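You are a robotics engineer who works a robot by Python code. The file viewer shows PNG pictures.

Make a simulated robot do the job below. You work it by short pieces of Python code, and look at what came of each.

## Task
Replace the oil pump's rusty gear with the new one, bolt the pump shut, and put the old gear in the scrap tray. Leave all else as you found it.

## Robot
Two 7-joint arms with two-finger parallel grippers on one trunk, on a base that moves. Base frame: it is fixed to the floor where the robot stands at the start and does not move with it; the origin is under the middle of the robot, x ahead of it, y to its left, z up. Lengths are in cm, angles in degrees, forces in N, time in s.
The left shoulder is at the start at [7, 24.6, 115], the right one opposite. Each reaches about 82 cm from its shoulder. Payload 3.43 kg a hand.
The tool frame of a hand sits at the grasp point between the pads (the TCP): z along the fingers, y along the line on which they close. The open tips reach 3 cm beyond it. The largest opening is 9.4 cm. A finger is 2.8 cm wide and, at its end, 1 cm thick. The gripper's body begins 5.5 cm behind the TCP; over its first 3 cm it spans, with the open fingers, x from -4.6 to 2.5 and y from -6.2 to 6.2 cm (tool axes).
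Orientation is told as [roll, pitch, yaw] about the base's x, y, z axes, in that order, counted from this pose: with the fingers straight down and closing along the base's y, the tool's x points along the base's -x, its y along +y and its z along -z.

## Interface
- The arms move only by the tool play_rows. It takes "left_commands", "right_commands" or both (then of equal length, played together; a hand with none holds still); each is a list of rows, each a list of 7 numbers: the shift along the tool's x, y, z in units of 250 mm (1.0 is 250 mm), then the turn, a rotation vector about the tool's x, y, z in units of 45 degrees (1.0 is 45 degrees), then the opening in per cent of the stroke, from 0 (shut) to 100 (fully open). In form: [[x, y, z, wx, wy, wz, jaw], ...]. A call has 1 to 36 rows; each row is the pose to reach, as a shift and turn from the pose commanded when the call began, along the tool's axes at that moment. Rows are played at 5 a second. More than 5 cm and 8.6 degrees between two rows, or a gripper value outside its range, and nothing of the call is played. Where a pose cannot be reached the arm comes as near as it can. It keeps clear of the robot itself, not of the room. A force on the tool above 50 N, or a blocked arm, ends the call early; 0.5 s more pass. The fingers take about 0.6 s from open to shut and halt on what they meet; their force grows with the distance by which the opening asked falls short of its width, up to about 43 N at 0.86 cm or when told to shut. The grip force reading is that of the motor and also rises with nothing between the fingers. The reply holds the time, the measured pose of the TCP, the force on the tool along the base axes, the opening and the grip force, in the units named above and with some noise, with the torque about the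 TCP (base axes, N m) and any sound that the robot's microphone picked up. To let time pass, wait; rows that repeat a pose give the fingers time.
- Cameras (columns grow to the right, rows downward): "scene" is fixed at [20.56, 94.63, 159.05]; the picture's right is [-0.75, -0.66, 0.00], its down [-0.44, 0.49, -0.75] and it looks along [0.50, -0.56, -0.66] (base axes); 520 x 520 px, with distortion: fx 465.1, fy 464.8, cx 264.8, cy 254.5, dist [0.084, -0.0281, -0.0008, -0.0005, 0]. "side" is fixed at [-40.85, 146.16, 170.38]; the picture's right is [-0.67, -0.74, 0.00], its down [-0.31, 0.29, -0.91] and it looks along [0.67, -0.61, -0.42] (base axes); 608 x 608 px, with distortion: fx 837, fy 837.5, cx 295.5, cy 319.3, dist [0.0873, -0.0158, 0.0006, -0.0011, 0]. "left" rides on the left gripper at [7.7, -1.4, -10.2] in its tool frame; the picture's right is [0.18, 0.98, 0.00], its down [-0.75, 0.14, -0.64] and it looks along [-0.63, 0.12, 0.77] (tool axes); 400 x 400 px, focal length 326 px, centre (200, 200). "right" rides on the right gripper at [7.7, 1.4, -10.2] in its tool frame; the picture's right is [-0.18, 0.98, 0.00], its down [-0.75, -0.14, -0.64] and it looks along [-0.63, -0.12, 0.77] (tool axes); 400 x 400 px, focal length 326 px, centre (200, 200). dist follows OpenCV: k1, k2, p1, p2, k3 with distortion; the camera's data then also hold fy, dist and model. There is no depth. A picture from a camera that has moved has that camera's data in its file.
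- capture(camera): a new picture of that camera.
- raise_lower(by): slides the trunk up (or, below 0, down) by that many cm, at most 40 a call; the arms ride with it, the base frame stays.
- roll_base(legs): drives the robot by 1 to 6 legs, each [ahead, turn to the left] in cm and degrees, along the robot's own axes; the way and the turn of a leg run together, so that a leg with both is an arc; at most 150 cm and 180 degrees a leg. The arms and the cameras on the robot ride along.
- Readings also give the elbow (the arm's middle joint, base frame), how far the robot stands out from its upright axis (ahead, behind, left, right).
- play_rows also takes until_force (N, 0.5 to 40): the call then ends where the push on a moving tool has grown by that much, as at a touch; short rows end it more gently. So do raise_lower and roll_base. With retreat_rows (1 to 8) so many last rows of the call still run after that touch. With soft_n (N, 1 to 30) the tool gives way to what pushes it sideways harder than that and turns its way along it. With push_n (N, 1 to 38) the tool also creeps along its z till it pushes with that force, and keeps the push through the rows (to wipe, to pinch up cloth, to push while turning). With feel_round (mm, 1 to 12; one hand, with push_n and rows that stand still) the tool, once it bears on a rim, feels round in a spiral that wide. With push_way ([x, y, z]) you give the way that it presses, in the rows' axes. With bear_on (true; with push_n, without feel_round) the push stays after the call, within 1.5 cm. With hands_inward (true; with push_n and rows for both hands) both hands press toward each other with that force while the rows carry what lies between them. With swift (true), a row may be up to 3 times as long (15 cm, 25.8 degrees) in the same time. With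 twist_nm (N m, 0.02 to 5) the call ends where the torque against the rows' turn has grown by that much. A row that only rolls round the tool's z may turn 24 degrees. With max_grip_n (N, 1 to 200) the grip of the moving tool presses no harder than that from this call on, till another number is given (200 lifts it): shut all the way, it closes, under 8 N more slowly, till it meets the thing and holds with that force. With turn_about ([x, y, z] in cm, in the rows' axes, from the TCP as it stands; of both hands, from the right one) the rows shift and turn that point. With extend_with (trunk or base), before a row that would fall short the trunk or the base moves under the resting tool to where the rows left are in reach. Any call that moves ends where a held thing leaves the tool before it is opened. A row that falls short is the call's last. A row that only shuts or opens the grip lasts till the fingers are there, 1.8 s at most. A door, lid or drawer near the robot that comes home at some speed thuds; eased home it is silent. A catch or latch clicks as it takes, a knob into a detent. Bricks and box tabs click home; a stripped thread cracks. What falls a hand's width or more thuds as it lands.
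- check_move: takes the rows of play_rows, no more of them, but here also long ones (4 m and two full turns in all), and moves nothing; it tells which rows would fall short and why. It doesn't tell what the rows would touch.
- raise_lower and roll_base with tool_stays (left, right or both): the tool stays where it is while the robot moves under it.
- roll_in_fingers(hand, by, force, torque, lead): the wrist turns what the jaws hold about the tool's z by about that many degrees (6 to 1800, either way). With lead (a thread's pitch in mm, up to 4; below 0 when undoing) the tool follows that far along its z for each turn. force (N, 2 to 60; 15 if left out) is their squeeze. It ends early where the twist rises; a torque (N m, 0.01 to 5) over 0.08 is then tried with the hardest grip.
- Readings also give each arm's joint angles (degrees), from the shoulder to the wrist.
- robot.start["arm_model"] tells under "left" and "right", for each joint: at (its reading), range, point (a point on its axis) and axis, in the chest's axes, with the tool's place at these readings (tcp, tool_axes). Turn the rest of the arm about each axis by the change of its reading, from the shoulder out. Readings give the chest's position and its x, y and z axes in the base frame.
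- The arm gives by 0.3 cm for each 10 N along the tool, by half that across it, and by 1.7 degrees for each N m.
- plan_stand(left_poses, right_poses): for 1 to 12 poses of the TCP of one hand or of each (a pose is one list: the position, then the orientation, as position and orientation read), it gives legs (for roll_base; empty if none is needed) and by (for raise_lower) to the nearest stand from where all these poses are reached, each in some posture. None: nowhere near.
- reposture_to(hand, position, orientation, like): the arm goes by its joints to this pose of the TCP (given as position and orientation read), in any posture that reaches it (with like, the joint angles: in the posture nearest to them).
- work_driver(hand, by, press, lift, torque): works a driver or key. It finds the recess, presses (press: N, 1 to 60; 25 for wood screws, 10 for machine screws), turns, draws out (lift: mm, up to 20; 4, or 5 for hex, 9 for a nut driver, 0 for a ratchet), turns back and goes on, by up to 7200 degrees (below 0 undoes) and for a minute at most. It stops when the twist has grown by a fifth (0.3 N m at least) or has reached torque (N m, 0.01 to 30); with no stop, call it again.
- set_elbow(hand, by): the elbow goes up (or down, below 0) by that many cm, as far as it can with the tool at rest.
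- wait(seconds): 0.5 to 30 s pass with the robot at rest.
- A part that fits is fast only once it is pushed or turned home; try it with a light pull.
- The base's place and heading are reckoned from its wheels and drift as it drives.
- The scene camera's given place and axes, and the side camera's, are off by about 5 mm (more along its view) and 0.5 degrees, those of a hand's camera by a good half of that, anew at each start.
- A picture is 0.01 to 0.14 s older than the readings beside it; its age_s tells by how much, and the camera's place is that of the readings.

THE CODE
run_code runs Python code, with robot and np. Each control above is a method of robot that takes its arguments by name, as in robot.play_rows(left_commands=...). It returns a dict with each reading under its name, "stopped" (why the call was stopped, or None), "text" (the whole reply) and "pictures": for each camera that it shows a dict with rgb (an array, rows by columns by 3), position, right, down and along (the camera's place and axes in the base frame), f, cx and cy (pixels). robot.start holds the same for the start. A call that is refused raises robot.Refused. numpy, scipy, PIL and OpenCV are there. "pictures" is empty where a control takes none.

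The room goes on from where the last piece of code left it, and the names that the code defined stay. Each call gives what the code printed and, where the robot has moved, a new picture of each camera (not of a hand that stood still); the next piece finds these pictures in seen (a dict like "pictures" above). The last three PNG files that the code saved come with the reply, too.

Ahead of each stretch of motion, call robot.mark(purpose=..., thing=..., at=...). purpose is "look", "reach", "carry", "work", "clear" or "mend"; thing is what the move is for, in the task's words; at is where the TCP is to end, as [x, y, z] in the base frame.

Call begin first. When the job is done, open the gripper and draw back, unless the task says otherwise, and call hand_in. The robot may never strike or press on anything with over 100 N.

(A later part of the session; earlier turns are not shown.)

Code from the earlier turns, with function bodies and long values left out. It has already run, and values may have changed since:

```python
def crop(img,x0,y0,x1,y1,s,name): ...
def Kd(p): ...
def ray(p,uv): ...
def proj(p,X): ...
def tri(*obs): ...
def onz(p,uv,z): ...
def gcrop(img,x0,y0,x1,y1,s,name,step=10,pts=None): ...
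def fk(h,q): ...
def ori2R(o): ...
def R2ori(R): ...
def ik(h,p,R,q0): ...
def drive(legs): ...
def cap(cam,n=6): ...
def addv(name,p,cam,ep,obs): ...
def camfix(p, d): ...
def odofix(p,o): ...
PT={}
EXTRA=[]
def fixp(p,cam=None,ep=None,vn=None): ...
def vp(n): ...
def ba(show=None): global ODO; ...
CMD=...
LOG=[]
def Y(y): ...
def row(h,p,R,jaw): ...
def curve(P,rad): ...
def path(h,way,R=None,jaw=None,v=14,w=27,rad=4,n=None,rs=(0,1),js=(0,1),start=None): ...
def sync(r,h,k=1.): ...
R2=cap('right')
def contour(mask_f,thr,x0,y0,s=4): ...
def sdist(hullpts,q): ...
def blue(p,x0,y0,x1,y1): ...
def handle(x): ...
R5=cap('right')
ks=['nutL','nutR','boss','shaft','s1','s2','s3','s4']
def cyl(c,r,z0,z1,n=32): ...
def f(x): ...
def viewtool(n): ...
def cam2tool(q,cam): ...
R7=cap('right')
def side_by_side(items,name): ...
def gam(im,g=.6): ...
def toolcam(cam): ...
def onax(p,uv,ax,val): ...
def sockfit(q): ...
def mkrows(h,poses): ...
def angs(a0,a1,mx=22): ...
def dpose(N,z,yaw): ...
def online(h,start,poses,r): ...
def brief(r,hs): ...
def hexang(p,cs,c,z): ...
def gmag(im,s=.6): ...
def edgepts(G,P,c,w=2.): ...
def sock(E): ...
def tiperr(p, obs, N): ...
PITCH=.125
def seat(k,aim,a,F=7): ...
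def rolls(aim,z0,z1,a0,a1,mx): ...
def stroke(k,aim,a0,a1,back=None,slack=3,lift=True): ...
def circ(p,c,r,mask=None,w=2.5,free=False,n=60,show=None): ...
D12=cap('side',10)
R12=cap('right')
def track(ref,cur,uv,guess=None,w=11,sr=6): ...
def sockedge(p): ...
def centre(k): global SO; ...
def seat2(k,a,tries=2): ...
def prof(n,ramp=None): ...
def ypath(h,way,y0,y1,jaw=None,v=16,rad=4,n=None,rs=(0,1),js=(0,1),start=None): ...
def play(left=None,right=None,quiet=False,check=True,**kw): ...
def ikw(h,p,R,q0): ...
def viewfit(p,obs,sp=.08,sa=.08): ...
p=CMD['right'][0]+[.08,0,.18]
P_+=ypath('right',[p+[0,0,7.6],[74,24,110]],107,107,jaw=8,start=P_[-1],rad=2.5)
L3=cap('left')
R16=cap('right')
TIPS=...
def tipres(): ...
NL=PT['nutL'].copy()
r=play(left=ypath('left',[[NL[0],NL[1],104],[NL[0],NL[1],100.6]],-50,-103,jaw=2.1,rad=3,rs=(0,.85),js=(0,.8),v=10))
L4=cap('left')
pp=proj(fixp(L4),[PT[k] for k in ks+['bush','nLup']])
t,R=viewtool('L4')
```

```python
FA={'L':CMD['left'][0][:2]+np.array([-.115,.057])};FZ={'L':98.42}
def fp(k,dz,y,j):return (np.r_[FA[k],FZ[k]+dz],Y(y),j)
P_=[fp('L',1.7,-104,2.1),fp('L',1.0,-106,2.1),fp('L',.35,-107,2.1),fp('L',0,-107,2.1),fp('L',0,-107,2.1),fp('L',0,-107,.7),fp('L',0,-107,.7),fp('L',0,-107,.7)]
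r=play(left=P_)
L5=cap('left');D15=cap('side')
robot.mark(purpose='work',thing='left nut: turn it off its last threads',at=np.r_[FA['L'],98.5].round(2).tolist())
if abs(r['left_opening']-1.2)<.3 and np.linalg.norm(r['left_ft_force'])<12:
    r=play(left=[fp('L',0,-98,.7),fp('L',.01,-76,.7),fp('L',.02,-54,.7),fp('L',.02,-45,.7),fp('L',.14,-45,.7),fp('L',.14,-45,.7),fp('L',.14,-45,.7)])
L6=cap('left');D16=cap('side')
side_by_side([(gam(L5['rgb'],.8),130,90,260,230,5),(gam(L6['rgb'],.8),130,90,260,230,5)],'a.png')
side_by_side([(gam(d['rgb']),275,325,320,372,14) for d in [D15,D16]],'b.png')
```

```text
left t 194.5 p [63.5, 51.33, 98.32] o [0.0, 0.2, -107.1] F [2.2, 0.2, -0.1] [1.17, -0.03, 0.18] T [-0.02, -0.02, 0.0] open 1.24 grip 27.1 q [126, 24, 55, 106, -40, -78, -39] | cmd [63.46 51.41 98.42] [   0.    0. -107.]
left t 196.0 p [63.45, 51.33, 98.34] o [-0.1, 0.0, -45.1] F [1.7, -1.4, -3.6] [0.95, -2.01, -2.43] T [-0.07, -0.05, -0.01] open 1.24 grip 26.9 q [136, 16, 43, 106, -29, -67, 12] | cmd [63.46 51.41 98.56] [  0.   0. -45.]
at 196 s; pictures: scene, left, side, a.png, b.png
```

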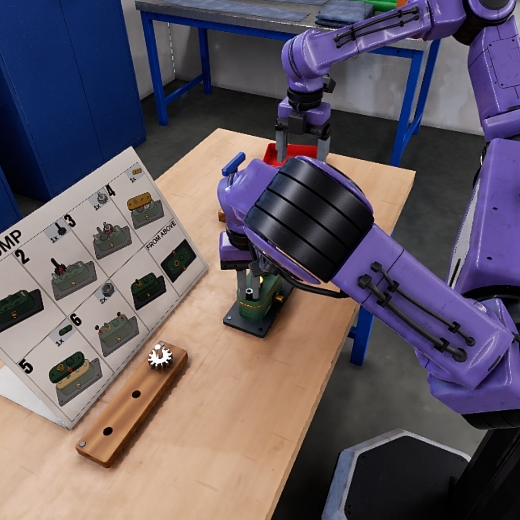

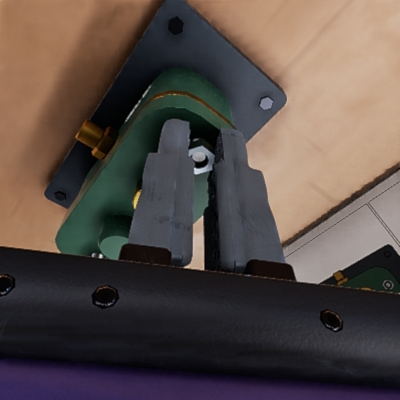

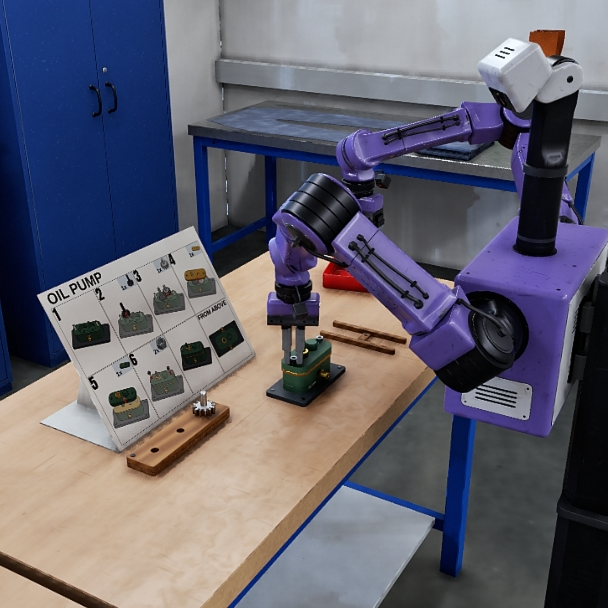

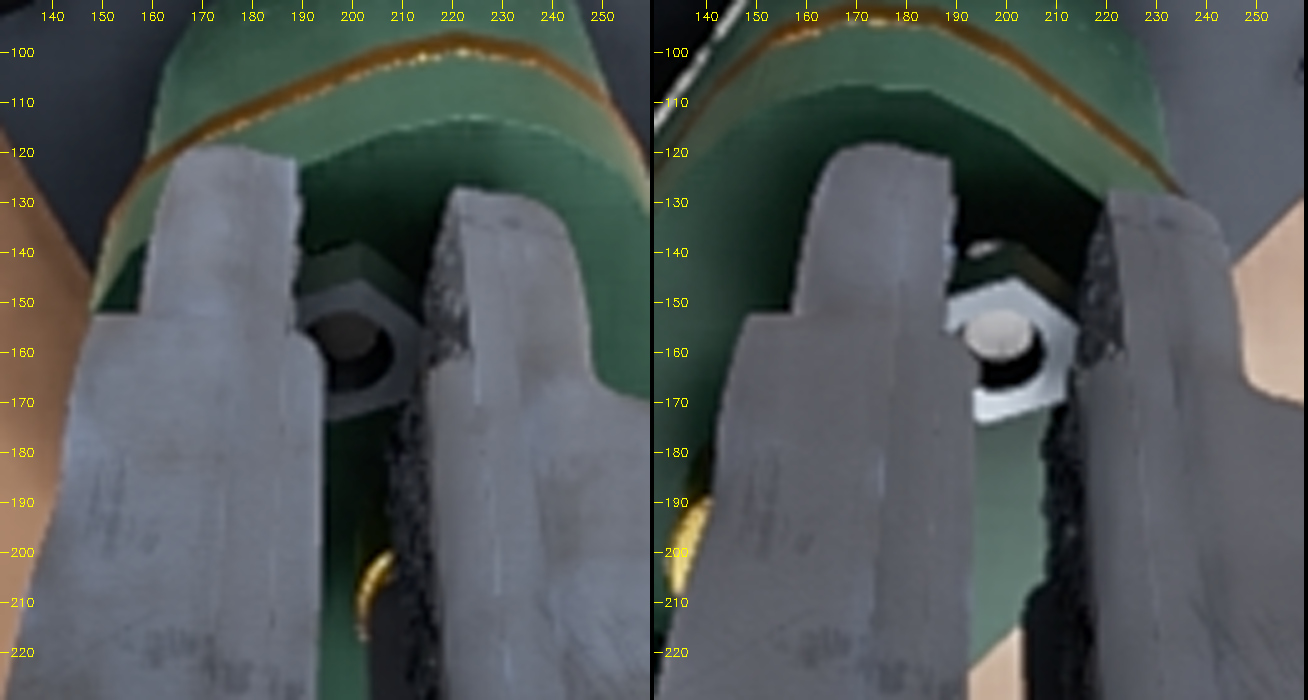

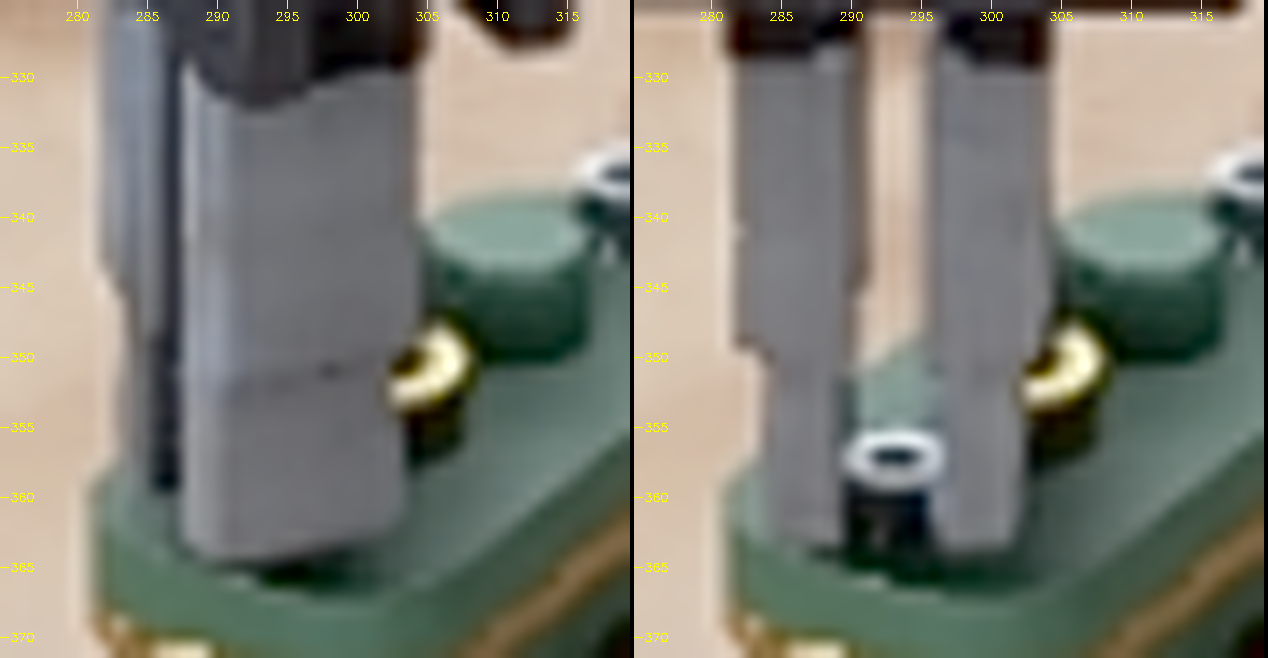

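```python
FA['L']+=[.02,-.03];FZ['L']+=.02;NF={'L':1,'R':0}
def fstroke(k,y0=-105,y1=-45):
    ys=np.linspace(y0,y1,4)
    P_=[fp(k,.02,y1,.7),fp(k,.02,y1,1.95)]+[fp(k,.0,y,1.95) for y in ys[::-1][1:]]+[fp(k,0,y0,1.95),fp(k,0,y0,.7)]
    P_+=[fp(k,.02*(i+1),y,.7) for i,y in enumerate(ys[1:])]+[fp(k,.2,y1,.7)]*4
    r=play(left=P_,quiet=True);FZ[k]+=PITCH/6;NF[k]+=1
    print(NF[k],r['time'],r['left_position'],r['left_mean force'],r['left_ft_force'],r['left_opening'],[l for l in r['text'].split('\n') if 'sound' in l or 'click' in l]);return r
for i in range(5):
    r=fstroke('L')
    if r['left_mean force'][2]>-1.5 or r['stopped']:break
L6=cap('left');D16=cap('side')
side_by_side([(gam(L6['rgb'],.8),130,90,260,230,5),(gam(D16['rgb']),275,325,320,372,14)],'a.png')
```

```text
2 199.8 [63.62, 51.26, 98.69] [0.35, -0.36, -0.08] [0.3, -0.2, 0.8] 1.25 []
at 200 s; pictures: scene, side, a.png
```

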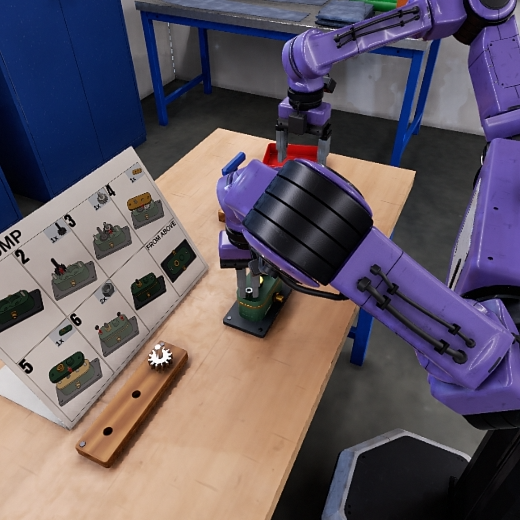

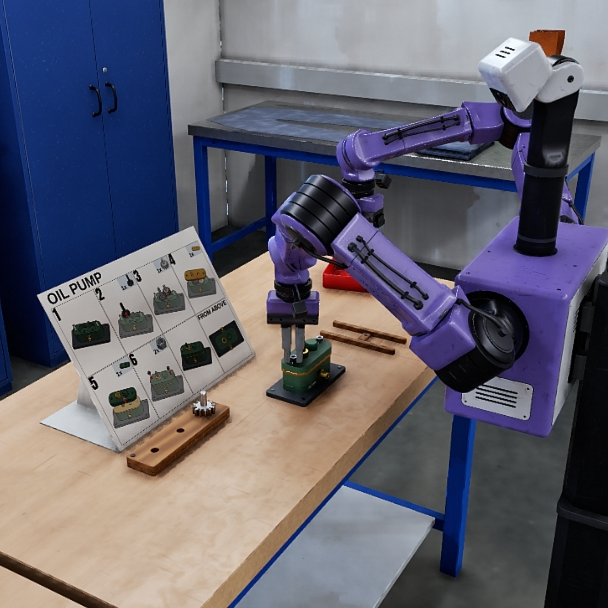

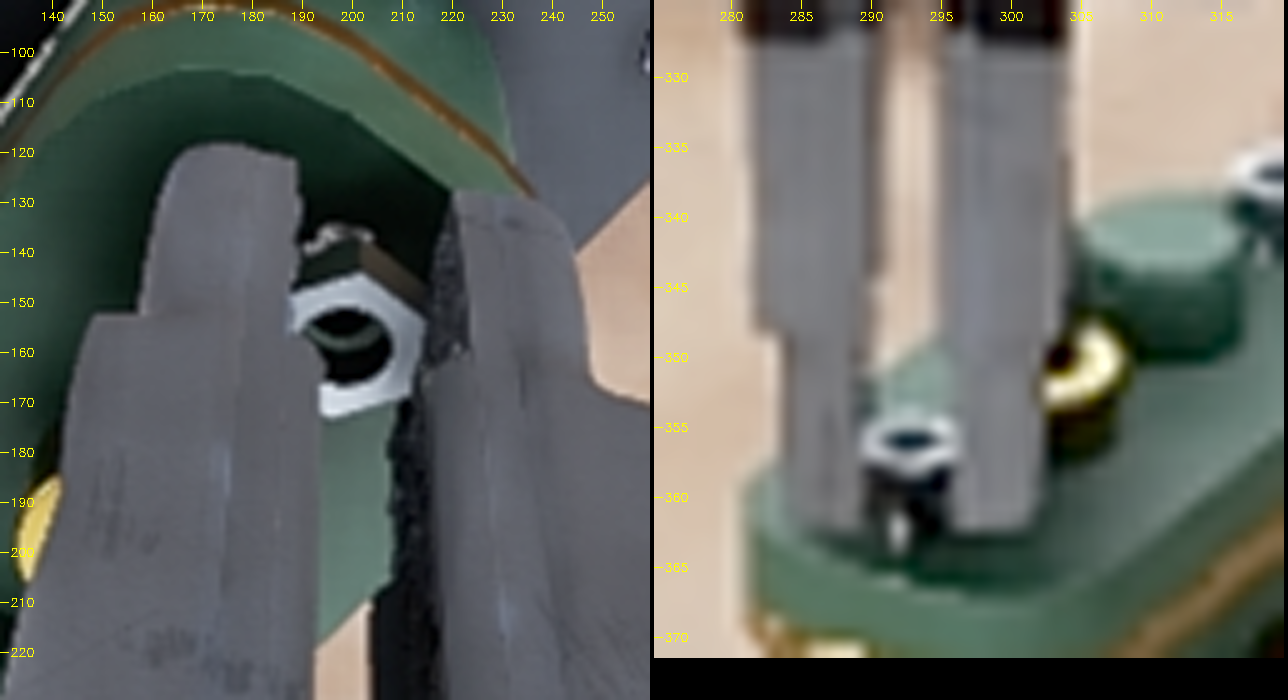

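```python
NUTFREE={'L':(CMD['left'][0].copy(),L6)}
SPOT={'L':np.array([54.,64.]),'R':np.array([55.5,59.])}
p0=CMD['left'][0].copy()
robot.mark(purpose='carry',thing='left nut to the bench',at=[54,64,91.2])
r=play(left=ypath('left',[p0+[0,0,2.5],[*SPOT['L'],99],[*SPOT['L'],91.9]],-45,-45,rad=2.5,v=13))
r=play(left=[(np.r_[SPOT['L'],z],Y(-45),.7) for z in np.arange(91.75,90.6,-.15)],until_force=3)
L7=cap('left');D17=cap('side')
side_by_side([(gam(L7['rgb'],.8),130,90,260,230,5),(gam(D17['rgb']),255,385,305,435,14)],'a.png')
```

```text
left t 203.0 p [54.01, 63.94, 91.97] o [-0.1, 0.0, -45.2] F [-0.5, -0.3, -0.9]  T [-0.01, -0.02, 0.02] open 1.25 grip 24.9 q [141, 40, 25, 125, -52, -59, 6] | cmd [54.  64.  91.9] [  0.   0. -45.]
left t 205.3 p [54.01, 63.94, 90.86] o [-0.1, 0.0, -45.2] F [1.1, 0.9, 0.4]  T [0.0, -0.03, 0.01] open 1.25 grip 25.2 q [140, 39, 25, 124, -54, -58, 6] | cmd [54.   64.   90.86] [  0.   0. -45.]
   >> ["stopped in row 8 (left hand): the force on the tool changed by as much as was asked; the commanded pose now lies on the row's line, as far along as the tool got"]
at 205 s; pictures: scene, left, side, a.png
```

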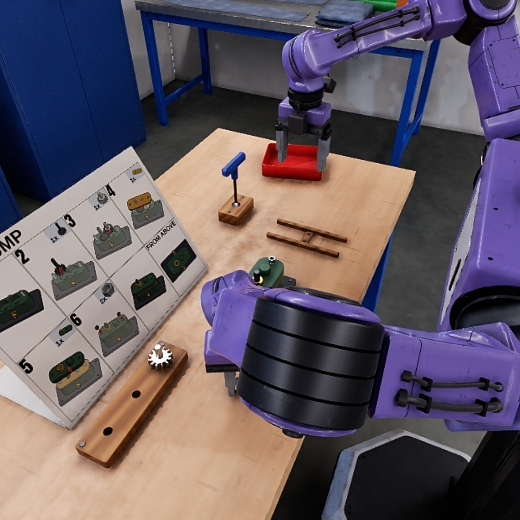

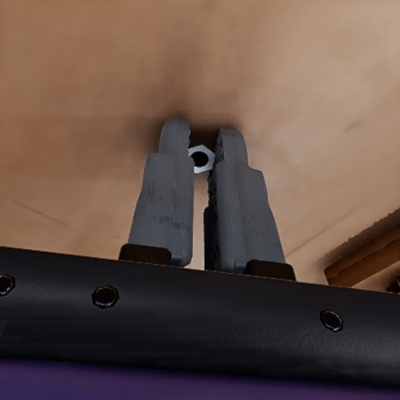

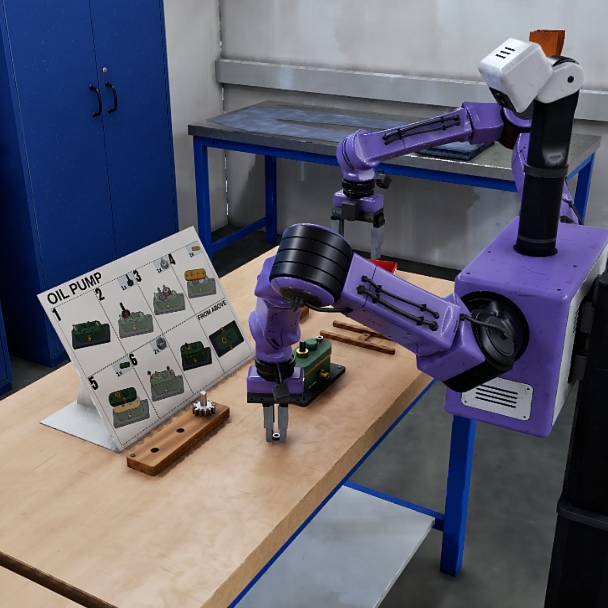

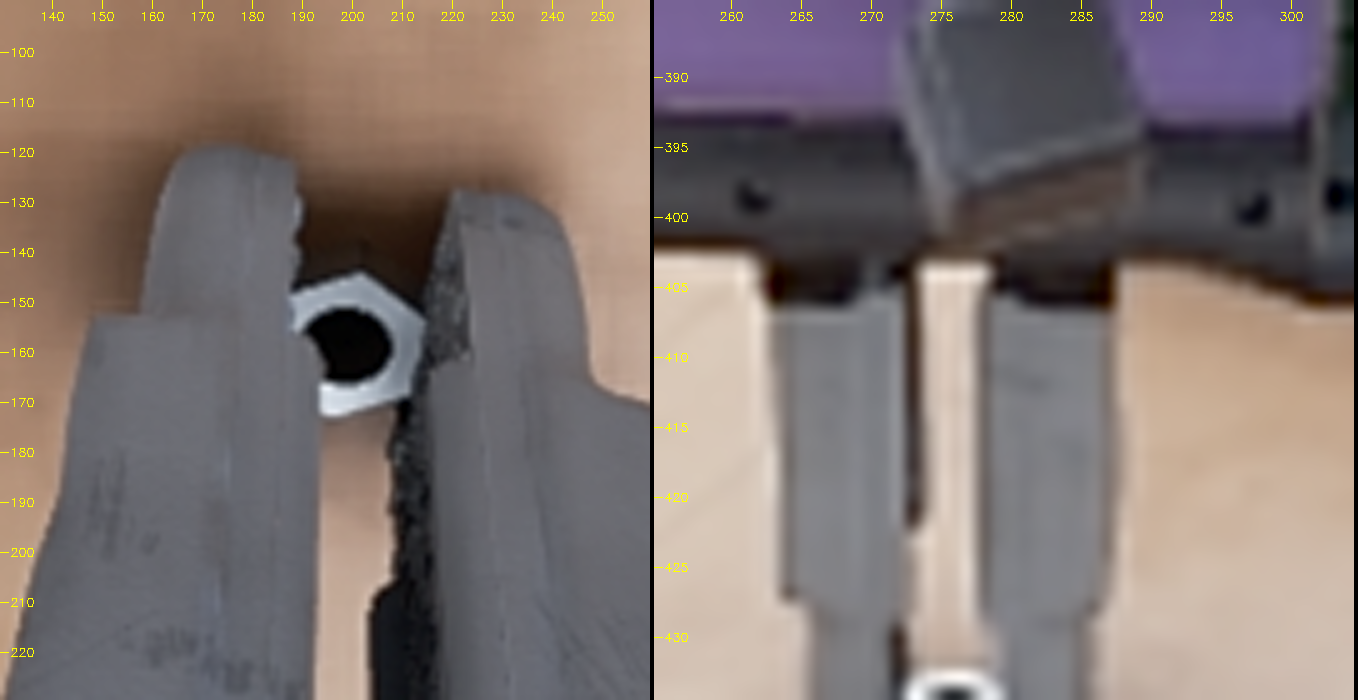

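```python
ZT=90.86
robot.mark(purpose='reach',thing='right nut',at=[66.5,41.65,98.4])
p=np.r_[SPOT['L'],ZT+.04]
P_=[(p,Y(-45),1.5),(p,Y(-45),2.1)]
FA['R']=PT['nutR'][:2]+(FA['L']-PT['nutL'][:2])
P_+=ypath('left',[p+[0,0,11.5],[*FA['R'],102.8],[*FA['R'],100.4]],-45,-105,start=P_[-1],rad=4,rs=(.15,.9),v=18)
r=play(left=P_)
L8=cap('left');D18=cap('side')
pp=proj(fixp(L8),[PT[k] for k in ks+['bush']]+[[*PT['nutR'][:2],95.85]]);print(dict(zip(ks+['bush','nRup'],pp.round(1).tolist())))
gcrop(gam(L8['rgb'],.8),100,0,300,200,6,'a.png',pts=pp)
gcrop(D18['rgb'],255,320,350,450,7,'b.png')
```

```text
left t 209.4 p [66.59, 41.65, 100.59] o [0.1, -0.3, -105.1] F [-0.2, -0.4, 0.8]  T [-0.01, 0.02, 0.0] open 2.13 grip 0.1 q [125, 6, 60, 92, -30, -80, -33] | cmd [ 66.5   41.65 100.4 ] [   0.    0. -105.]
{'nutL': [77.8, -142.3], 'nutR': [197.4, 130.8], 'boss': [169.1, 74.3], 'shaft': [115.6, -13.1], 's1': [160.2, -241.8], 's2': [22.9, -149.3], 's3': [165.8, 130.3], 's4': [257.4, 96.7], 'bush': [127.1, -21.5], 'nRup': [197.4, 136.0]}
at 209 s; pictures: scene, left, side, a.png, b.png
```

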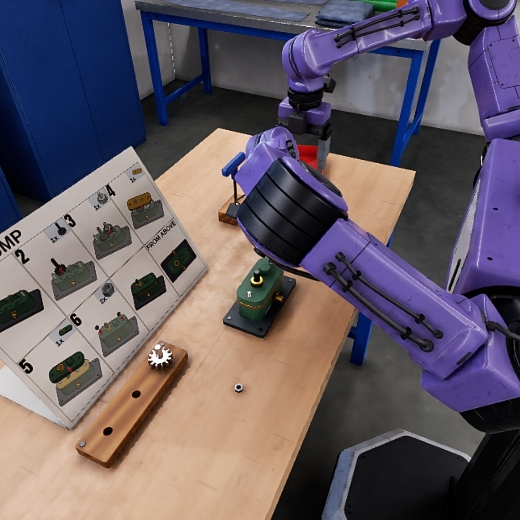

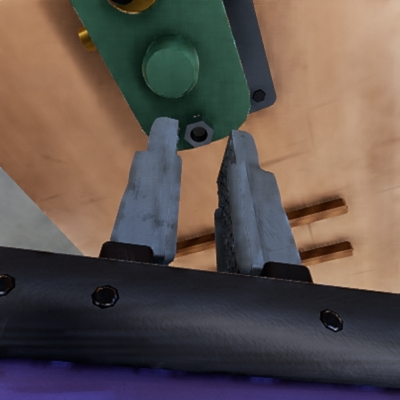

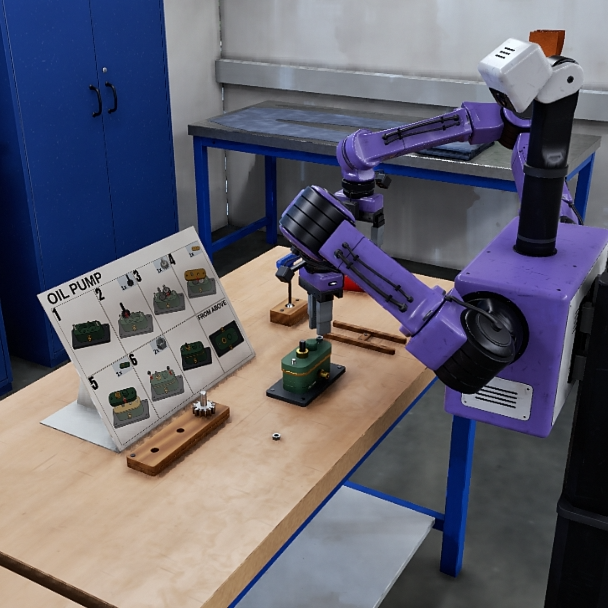

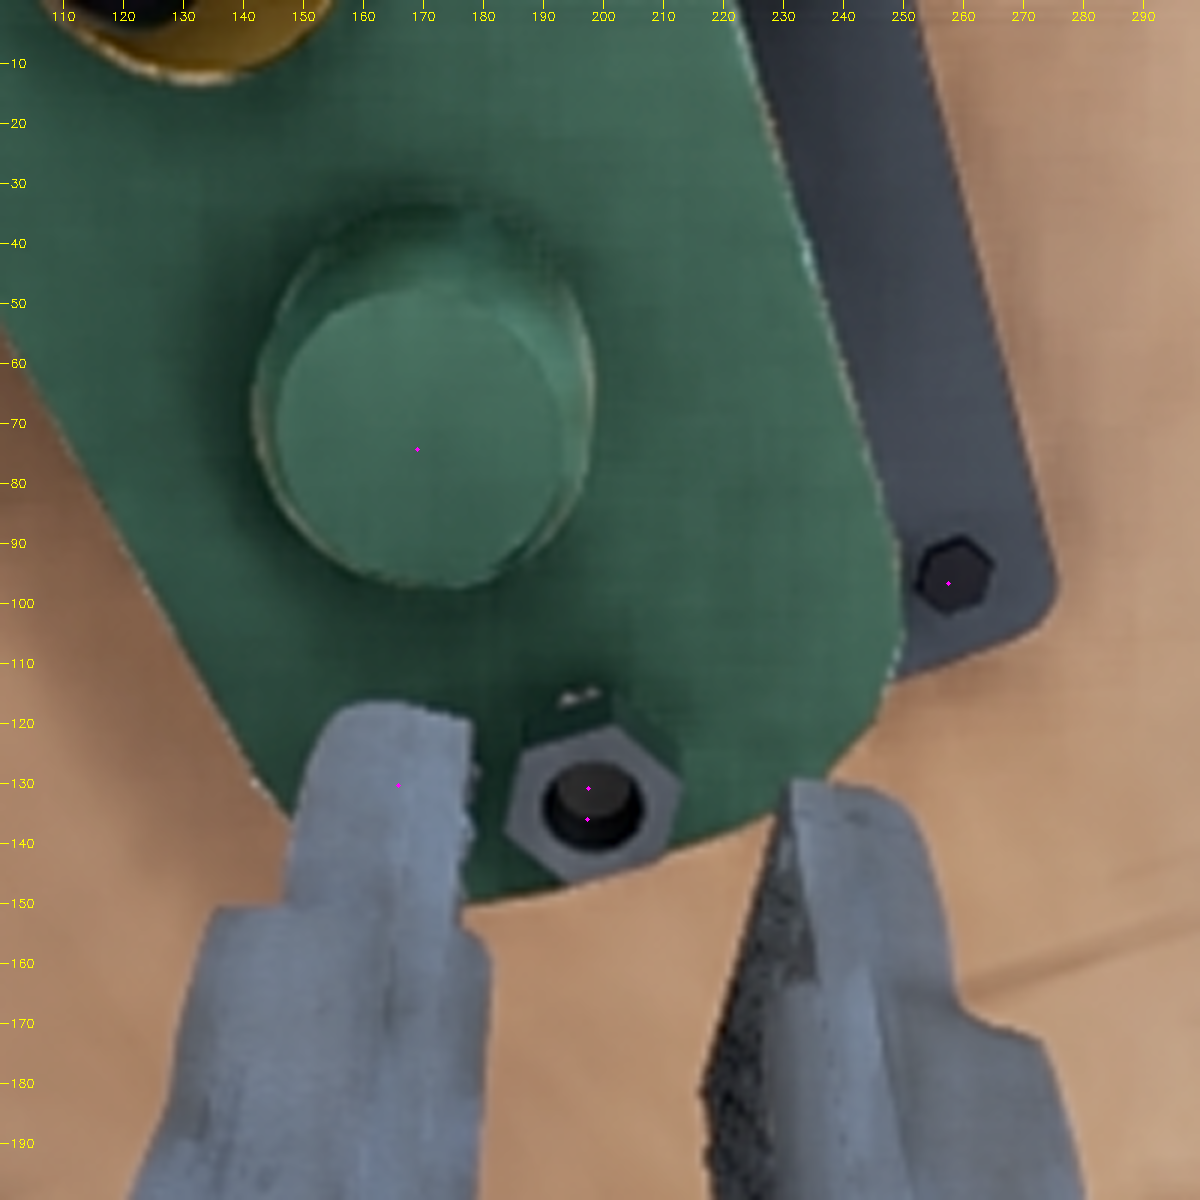

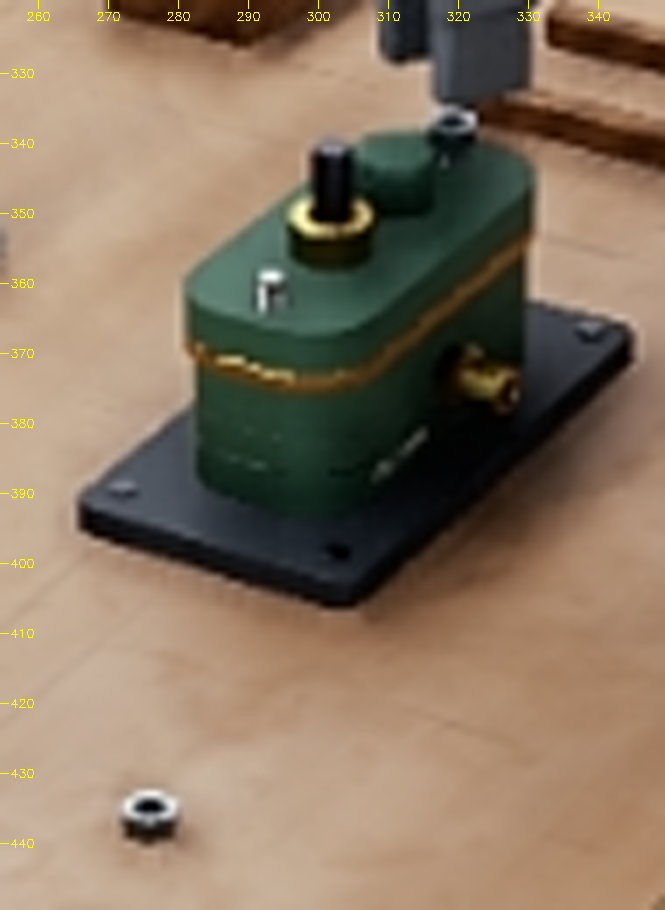

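```python
addv('L8',L8,'left',1,{'boss':(169.5,73.2),'s4':(258.7,95.7),'nRup':(198.2,133.7)})
addv('D18',D18,'side',0,{'nRup':(319.2,336.9)})
FZ['R']=98.36
P_=[fp('R',1.6,-105,2.1),fp('R',.9,-105,2.1),fp('R',.3,-105,2.1),fp('R',0,-105,2.1),fp('R',0,-105,2.1),fp('R',0,-105,.7),fp('R',0,-105,.7)]
r=play(left=P_)
robot.mark(purpose='work',thing='right nut: turn it off its last threads',at=np.r_[FA['R'],98.5].round(2).tolist())
if abs(r['left_opening']-1.2)<.3 and np.linalg.norm(r['left_ft_force'])<12:
    r=play(left=[fp('R',.02,-85,.7),fp('R',.04,-65,.7),fp('R',.06,-45,.7)]+[fp('R',.2,-45,.7)]*4);NF['R']=1;FZ['R']+=.02
    while r['left_mean force'][2]<-1.5 and NF['R']<6 and not r['stopped']:r=fstroke('R')
L9=cap('left');D19=cap('side')
side_by_side([(gam(L9['rgb'],.8),130,90,260,230,5),(gam(D19['rgb']),300,305,345,352,14)],'a.png')
```

```text
left t 211.2 p [66.65, 41.76, 98.53] o [0.0, -0.3, -105.1] F [-0.3, 0.4, 0.1] [0.1, 0.14, -0.16] T [-0.02, 0.0, -0.01] open 1.22 grip 25.4 q [124, 6, 58, 92, -32, -77, -34] | cmd [66.5  41.65 98.36] [   0.    0. -105.]
left t 212.7 p [66.58, 41.6, 98.68] o [0.0, 0.0, -44.9] F [-0.1, -0.1, -1.1] [-0.47, 0.35, 0.21] T [-0.01, -0.02, 0.02] open 1.22 grip 24.8 q [134, -2, 47, 92, -18, -67, 14] | cmd [66.5  41.65 98.56] [  0.   0. -45.]
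at 213 s; pictures: scene, left, side, a.png
```

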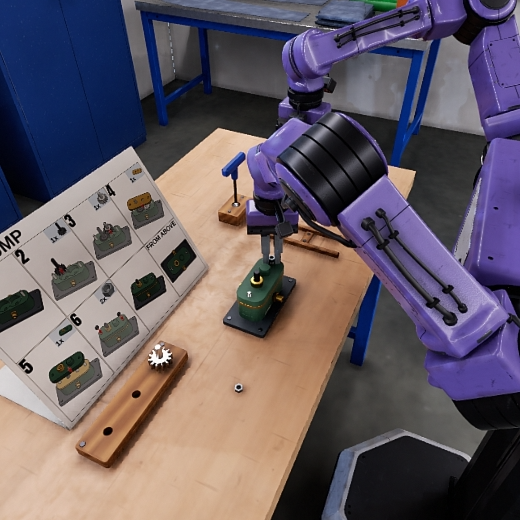

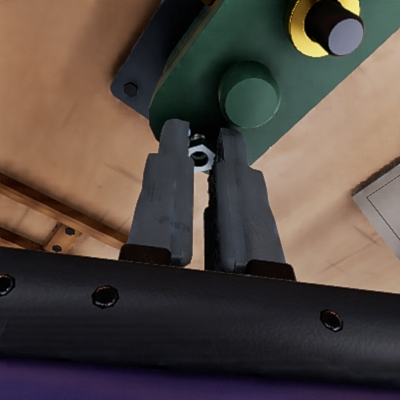

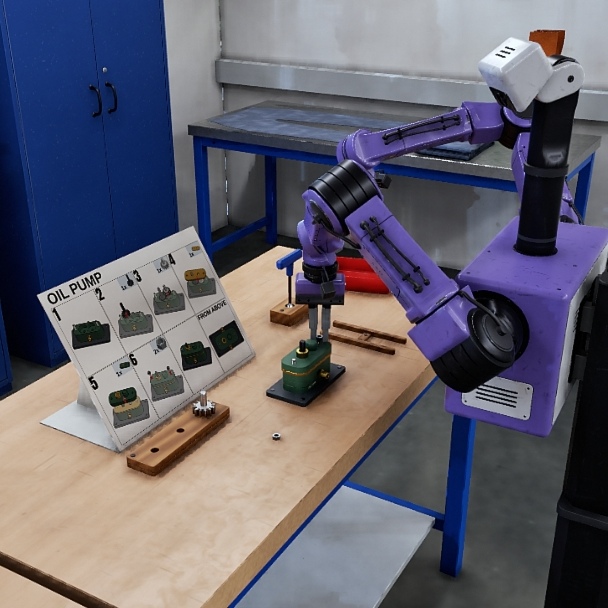

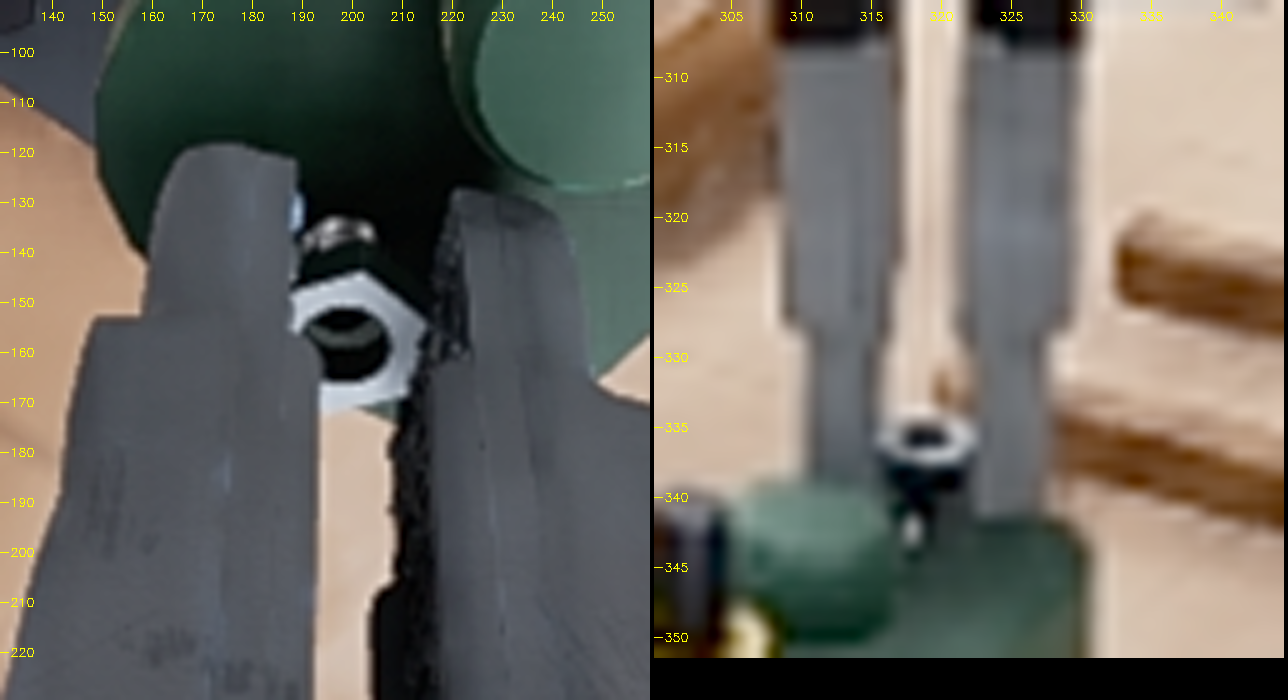

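```python
NUTFREE['R']=(CMD['left'][0].copy(),L9)
p0=CMD['left'][0].copy()
robot.mark(purpose='carry',thing='right nut to the bench',at=[55.5,59,90.9])
r=play(left=ypath('left',[p0+[0,0,4.5],[*SPOT['R'],103],[*SPOT['R'],91.4]],-45,-45,rad=3,v=16))
r=play(left=[(np.r_[SPOT['R'],z],Y(-45),.7) for z in np.arange(91.25,90.5,-.15)],until_force=3)
L10=cap('left');ZT2=CMD['left'][0][2]
p=CMD['left'][0]+[0,0,.04];GN=PT['gtop'].copy();PC=(PT['nutL']+PT['nutR'])/2
robot.mark(purpose='reach',thing='pump cover (right hand) and new gear (left hand)',at=[65.1,46.5,96.8])
PL=[(p,Y(-45),1.5),(p,Y(-45),2.1)]
PL+=ypath('left',[p+[0,0,5],[GN[0]-1.5,GN[1]+1,102]],-45,-73,start=PL[-1],rad=4,jaw=2.6,js=(.3,1),rs=(.15,1),v=14)
PR=[tuple(CMD['right'])]*4+ypath('right',[[PC[0]+.6,PC[1]-2,107],[PC[0],PC[1],102.5]],107,107,jaw=7.6,v=14)
r=play(left=PL,right=PR)
L11=cap('left');R17=cap('right');D20=cap('side')
pp=proj(fixp(R17),[PT[k] for k in ks+['bush']]);print(dict(zip(ks+['bush'],pp.round(1).tolist())))
gcrop(gam(R17['rgb'],.8),90,0,310,220,5,'a.png',pts=pp)
gcrop(L11['rgb'],130,50,310,220,6,'b.png',pts=proj(fixp(L11),[PT['gtop'],PT['gface'],PT['rs2']]))
```

```text
left t 216.3 p [55.37, 58.91, 91.44] o [0.0, 0.0, -45.1] F [-0.2, 0.2, -0.7]  T [0.03, 0.0, 0.0] open 1.22 grip 24.8 q [140, 26, 28, 124, -47, -51, 8] | cmd [55.5 59.  91.4] [  0.   0. -45.]
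left t 218.0 p [55.52, 58.9, 91.17] o [0.0, 0.0, -45.1] F [-0.9, -0.3, 0.3]  T [-0.02, 0.01, -0.03] open 1.22 grip 24.9 q [139, 26, 27, 123, -48, -50, 8] | cmd [55.5  59.   91.17] [  0.   0. -45.]
   >> ["stopped in row 5 (left hand): the force on the tool changed by as much as was asked; the commanded pose now lies on the row's line, as far along as the tool got"]
left t 222.2 p [65.52, 71.28, 101.91] o [-0.1, 0.1, -73.1] F [0.6, -1.0, 1.5]  T [0.01, 0.02, -0.02] open 2.43 grip 0.1 q [135, 36, 37, 92, -30, -83, -36] | cmd [ 65.56  71.17 102.  ] [  0.   0. -73.]
right t 222.2 p [64.97, 46.32, 102.63] o [0.2, -0.2, 106.9] F [-0.2, 0.1, -0.6]  T [-0.01, 0.01, -0.04] open 7.68 grip 0.0 q [135, 5, 52, 94, -20, -76, -5] | cmd [ 65.07  46.48 102.5 ] [  0.   0. 107.]
{'nutL': [209.6, 174.7], 'nutR': [173.8, 2.6], 'boss': [187.6, 78.2], 'shaft': [201.3, 155.4], 's1': [174.2, 159.5], 's2': [251.3, 145.8], 's3': [228.3, -78.3], 's4': [114.2, -50.2], 'bush': [201.1, 135.4]}
at 222 s; pictures: scene, right, left, side, a.png, b.png
```

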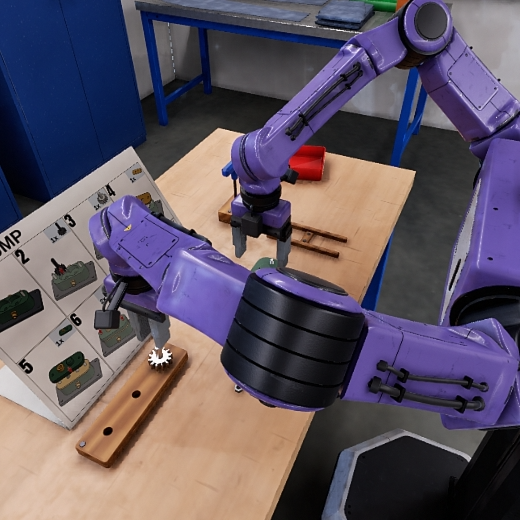

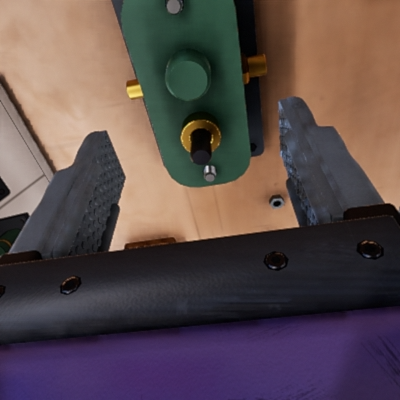

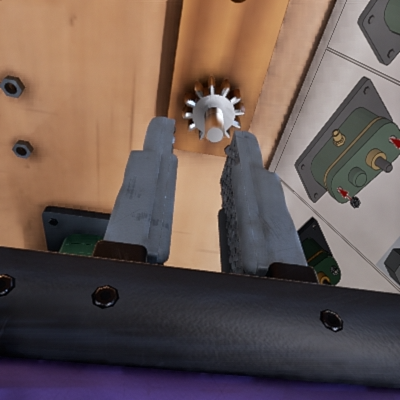

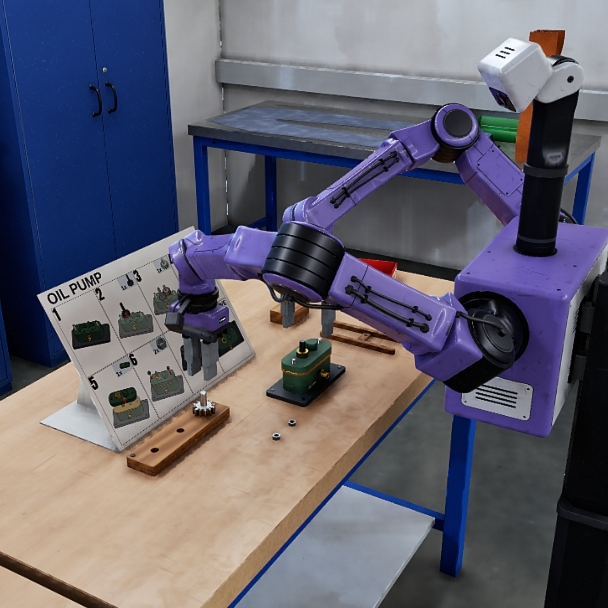

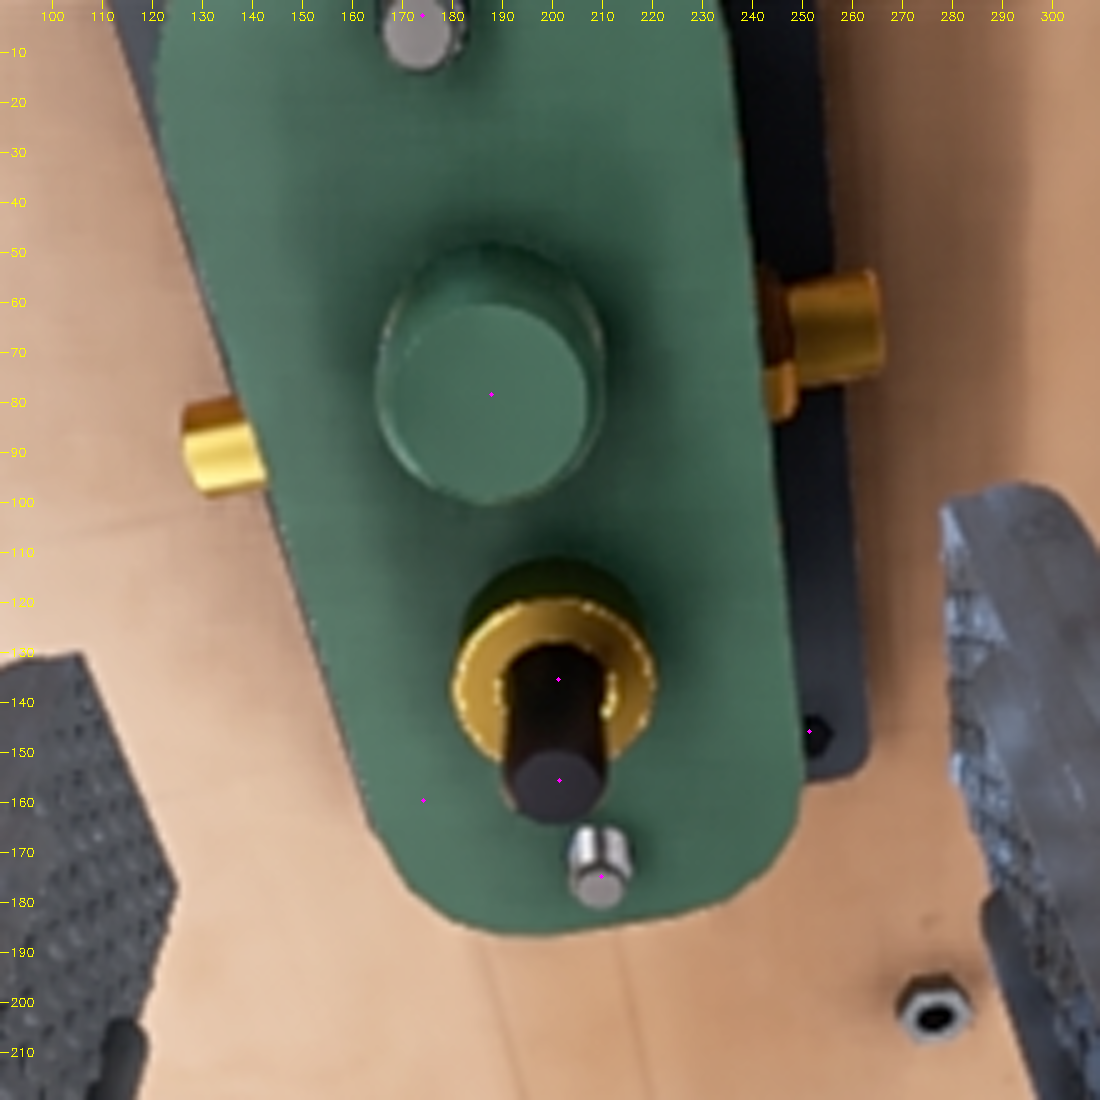

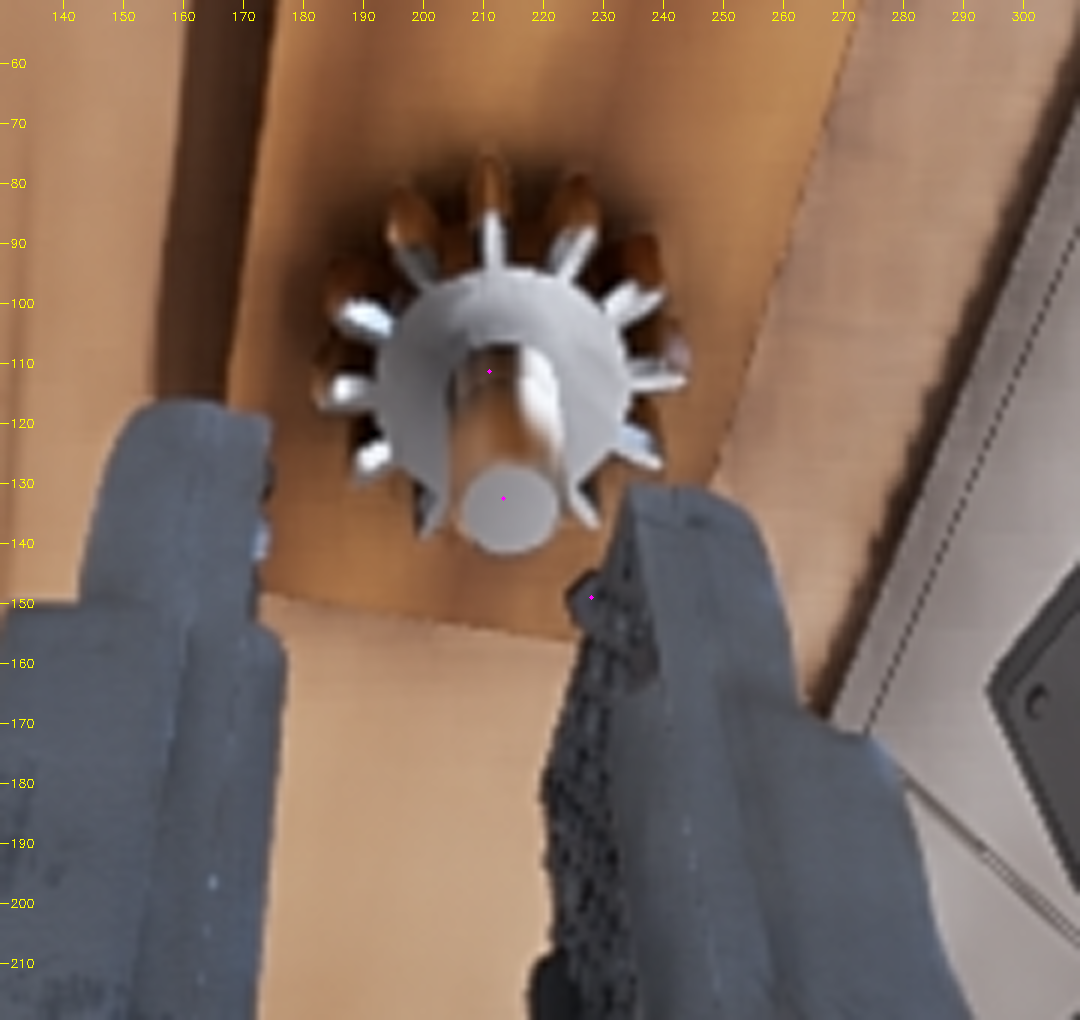

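```python
addv('R17',R17,'right',1,{'boss':(187.3,81),'shaft':(200.6,156.8),'bush':(200.4,137.2),'studL':(209.2,177),'studR':(173,6.3)})
addv('L11',L11,'left',1,{'gtop':(214.2,134.1)})
addv('D18',D18,'side',0,{'studL':(293.1,358.9)})
addv('R7',R7,'right',1,{'studL':(187,50.2)});addv('R5',R5,'right',1,{'studR':(263.9,85.3),'studL':(269.8,175.3)});addv('R2',R2,'right',1,{'studR':(337.8,45.7)})
ba(['nutL','nutR','studL','studR','bush','shaft','boss','gtop','nRup','nLup'])
PC=(PT['nutL']+PT['nutR'])/2;dv=PT['nutL']-PT['nutR'];TA=np.degrees(np.arctan2(dv[1],dv[0]))-90;print(PC,TA)
U=np.array([np.cos(np.radians(TA)),np.sin(np.radians(TA)),0]);Vv=np.array([-U[1],U[0],0])
def loc(X):X=np.array(X)-[PC[0],PC[1],0];return np.array([X@U,X@Vv,X[2]]).round(2)
def W(u,v,z):return np.array([PC[0],PC[1],z])+u*U+v*Vv
for q in [(124,35),(137,79),(160,155),(237,30),(244,100),(250,150),(215,184.5)]:print(q,loc(onz(vp('R17'),q,94.75)))
t,R=viewtool('R17');print('tool',loc(t),R2ori(R))
def onplane(p,uv,n,X0):o,v=ray(p,uv);return o+v*((X0-o)@n)/(v@n)
zs=np.arange(92.6,95.01,.2)
side_by_side([(L3['rgb'],160,165,200,200,20,proj(vp('L3'),[W(0,6.3,z) for z in zs])),(R16['rgb'],225,200,265,235,20,proj(vp('R16'),[W(0,-6.3,z) for z in zs]))],'a.png')
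```

```text
cost 37.7 odo [-0.13  0.34  0.59]
scene [ 0.23  0.26  0.96  0.   -0.27 -0.2 ] [0.28 0.23 0.19 0.13 0.17 0.19]
side [-0.05  0.29  0.38  0.03  0.21  0.15] [0.41 0.34 0.4  0.12 0.15 0.18]
left [-0.05 -0.32  0.29 -0.17  0.44 -0.17] [0.04 0.04 0.05 0.13 0.12 0.12]
right [ 0.18  0.15 -0.22 -0.4   0.18 -0.06] [0.03 0.03 0.04 0.08 0.07 0.07]
nutL [63.56 51.35 95.41] [0.03 0.03 0.06]
nutR [66.58 41.63 95.36] [0.03 0.03 0.05]
shaft [64.53 48.2  98.04] [0.02 0.02 0.05]
boss [65.61 44.8  96.22] [0.02 0.02 0.05]
bush [64.52 48.19 95.89] [0.02 0.03 0.06]
gtop [67.08 70.15 94.14] [0.04 0.04 0.07]
studR [66.58 41.69 95.32] [0.03 0.04 0.12]
studL [63.57 51.35 95.51] [0.03 0.03 0.06]
nLup [63.53 51.35 95.88] [0.03 0.03 0.05]
nRup [66.58 41.69 95.85] [0.03 0.06 0.1 ]
[65.07139877 46.49136319 95.38451981] 17.234140786466867
(124, 35) [ 2.87 -4.16 94.75]
(137, 79) [ 2.91 -1.86 94.75]
(160, 155) [ 2.97  3.24 94.75]
(237, 30) [-2.88 -3.3  94.75]
(244, 100) [-2.87  0.5  94.75]
(250, 150) [-2.91  3.98 94.75]
(215, 184.5) [-0.22  6.37 94.75]
tool [-9.0000e-02 -1.3000e-01  1.0263e+02] [  0.12335169  -0.23075027 107.01119859]
at 222 s; pictures: a.png
```

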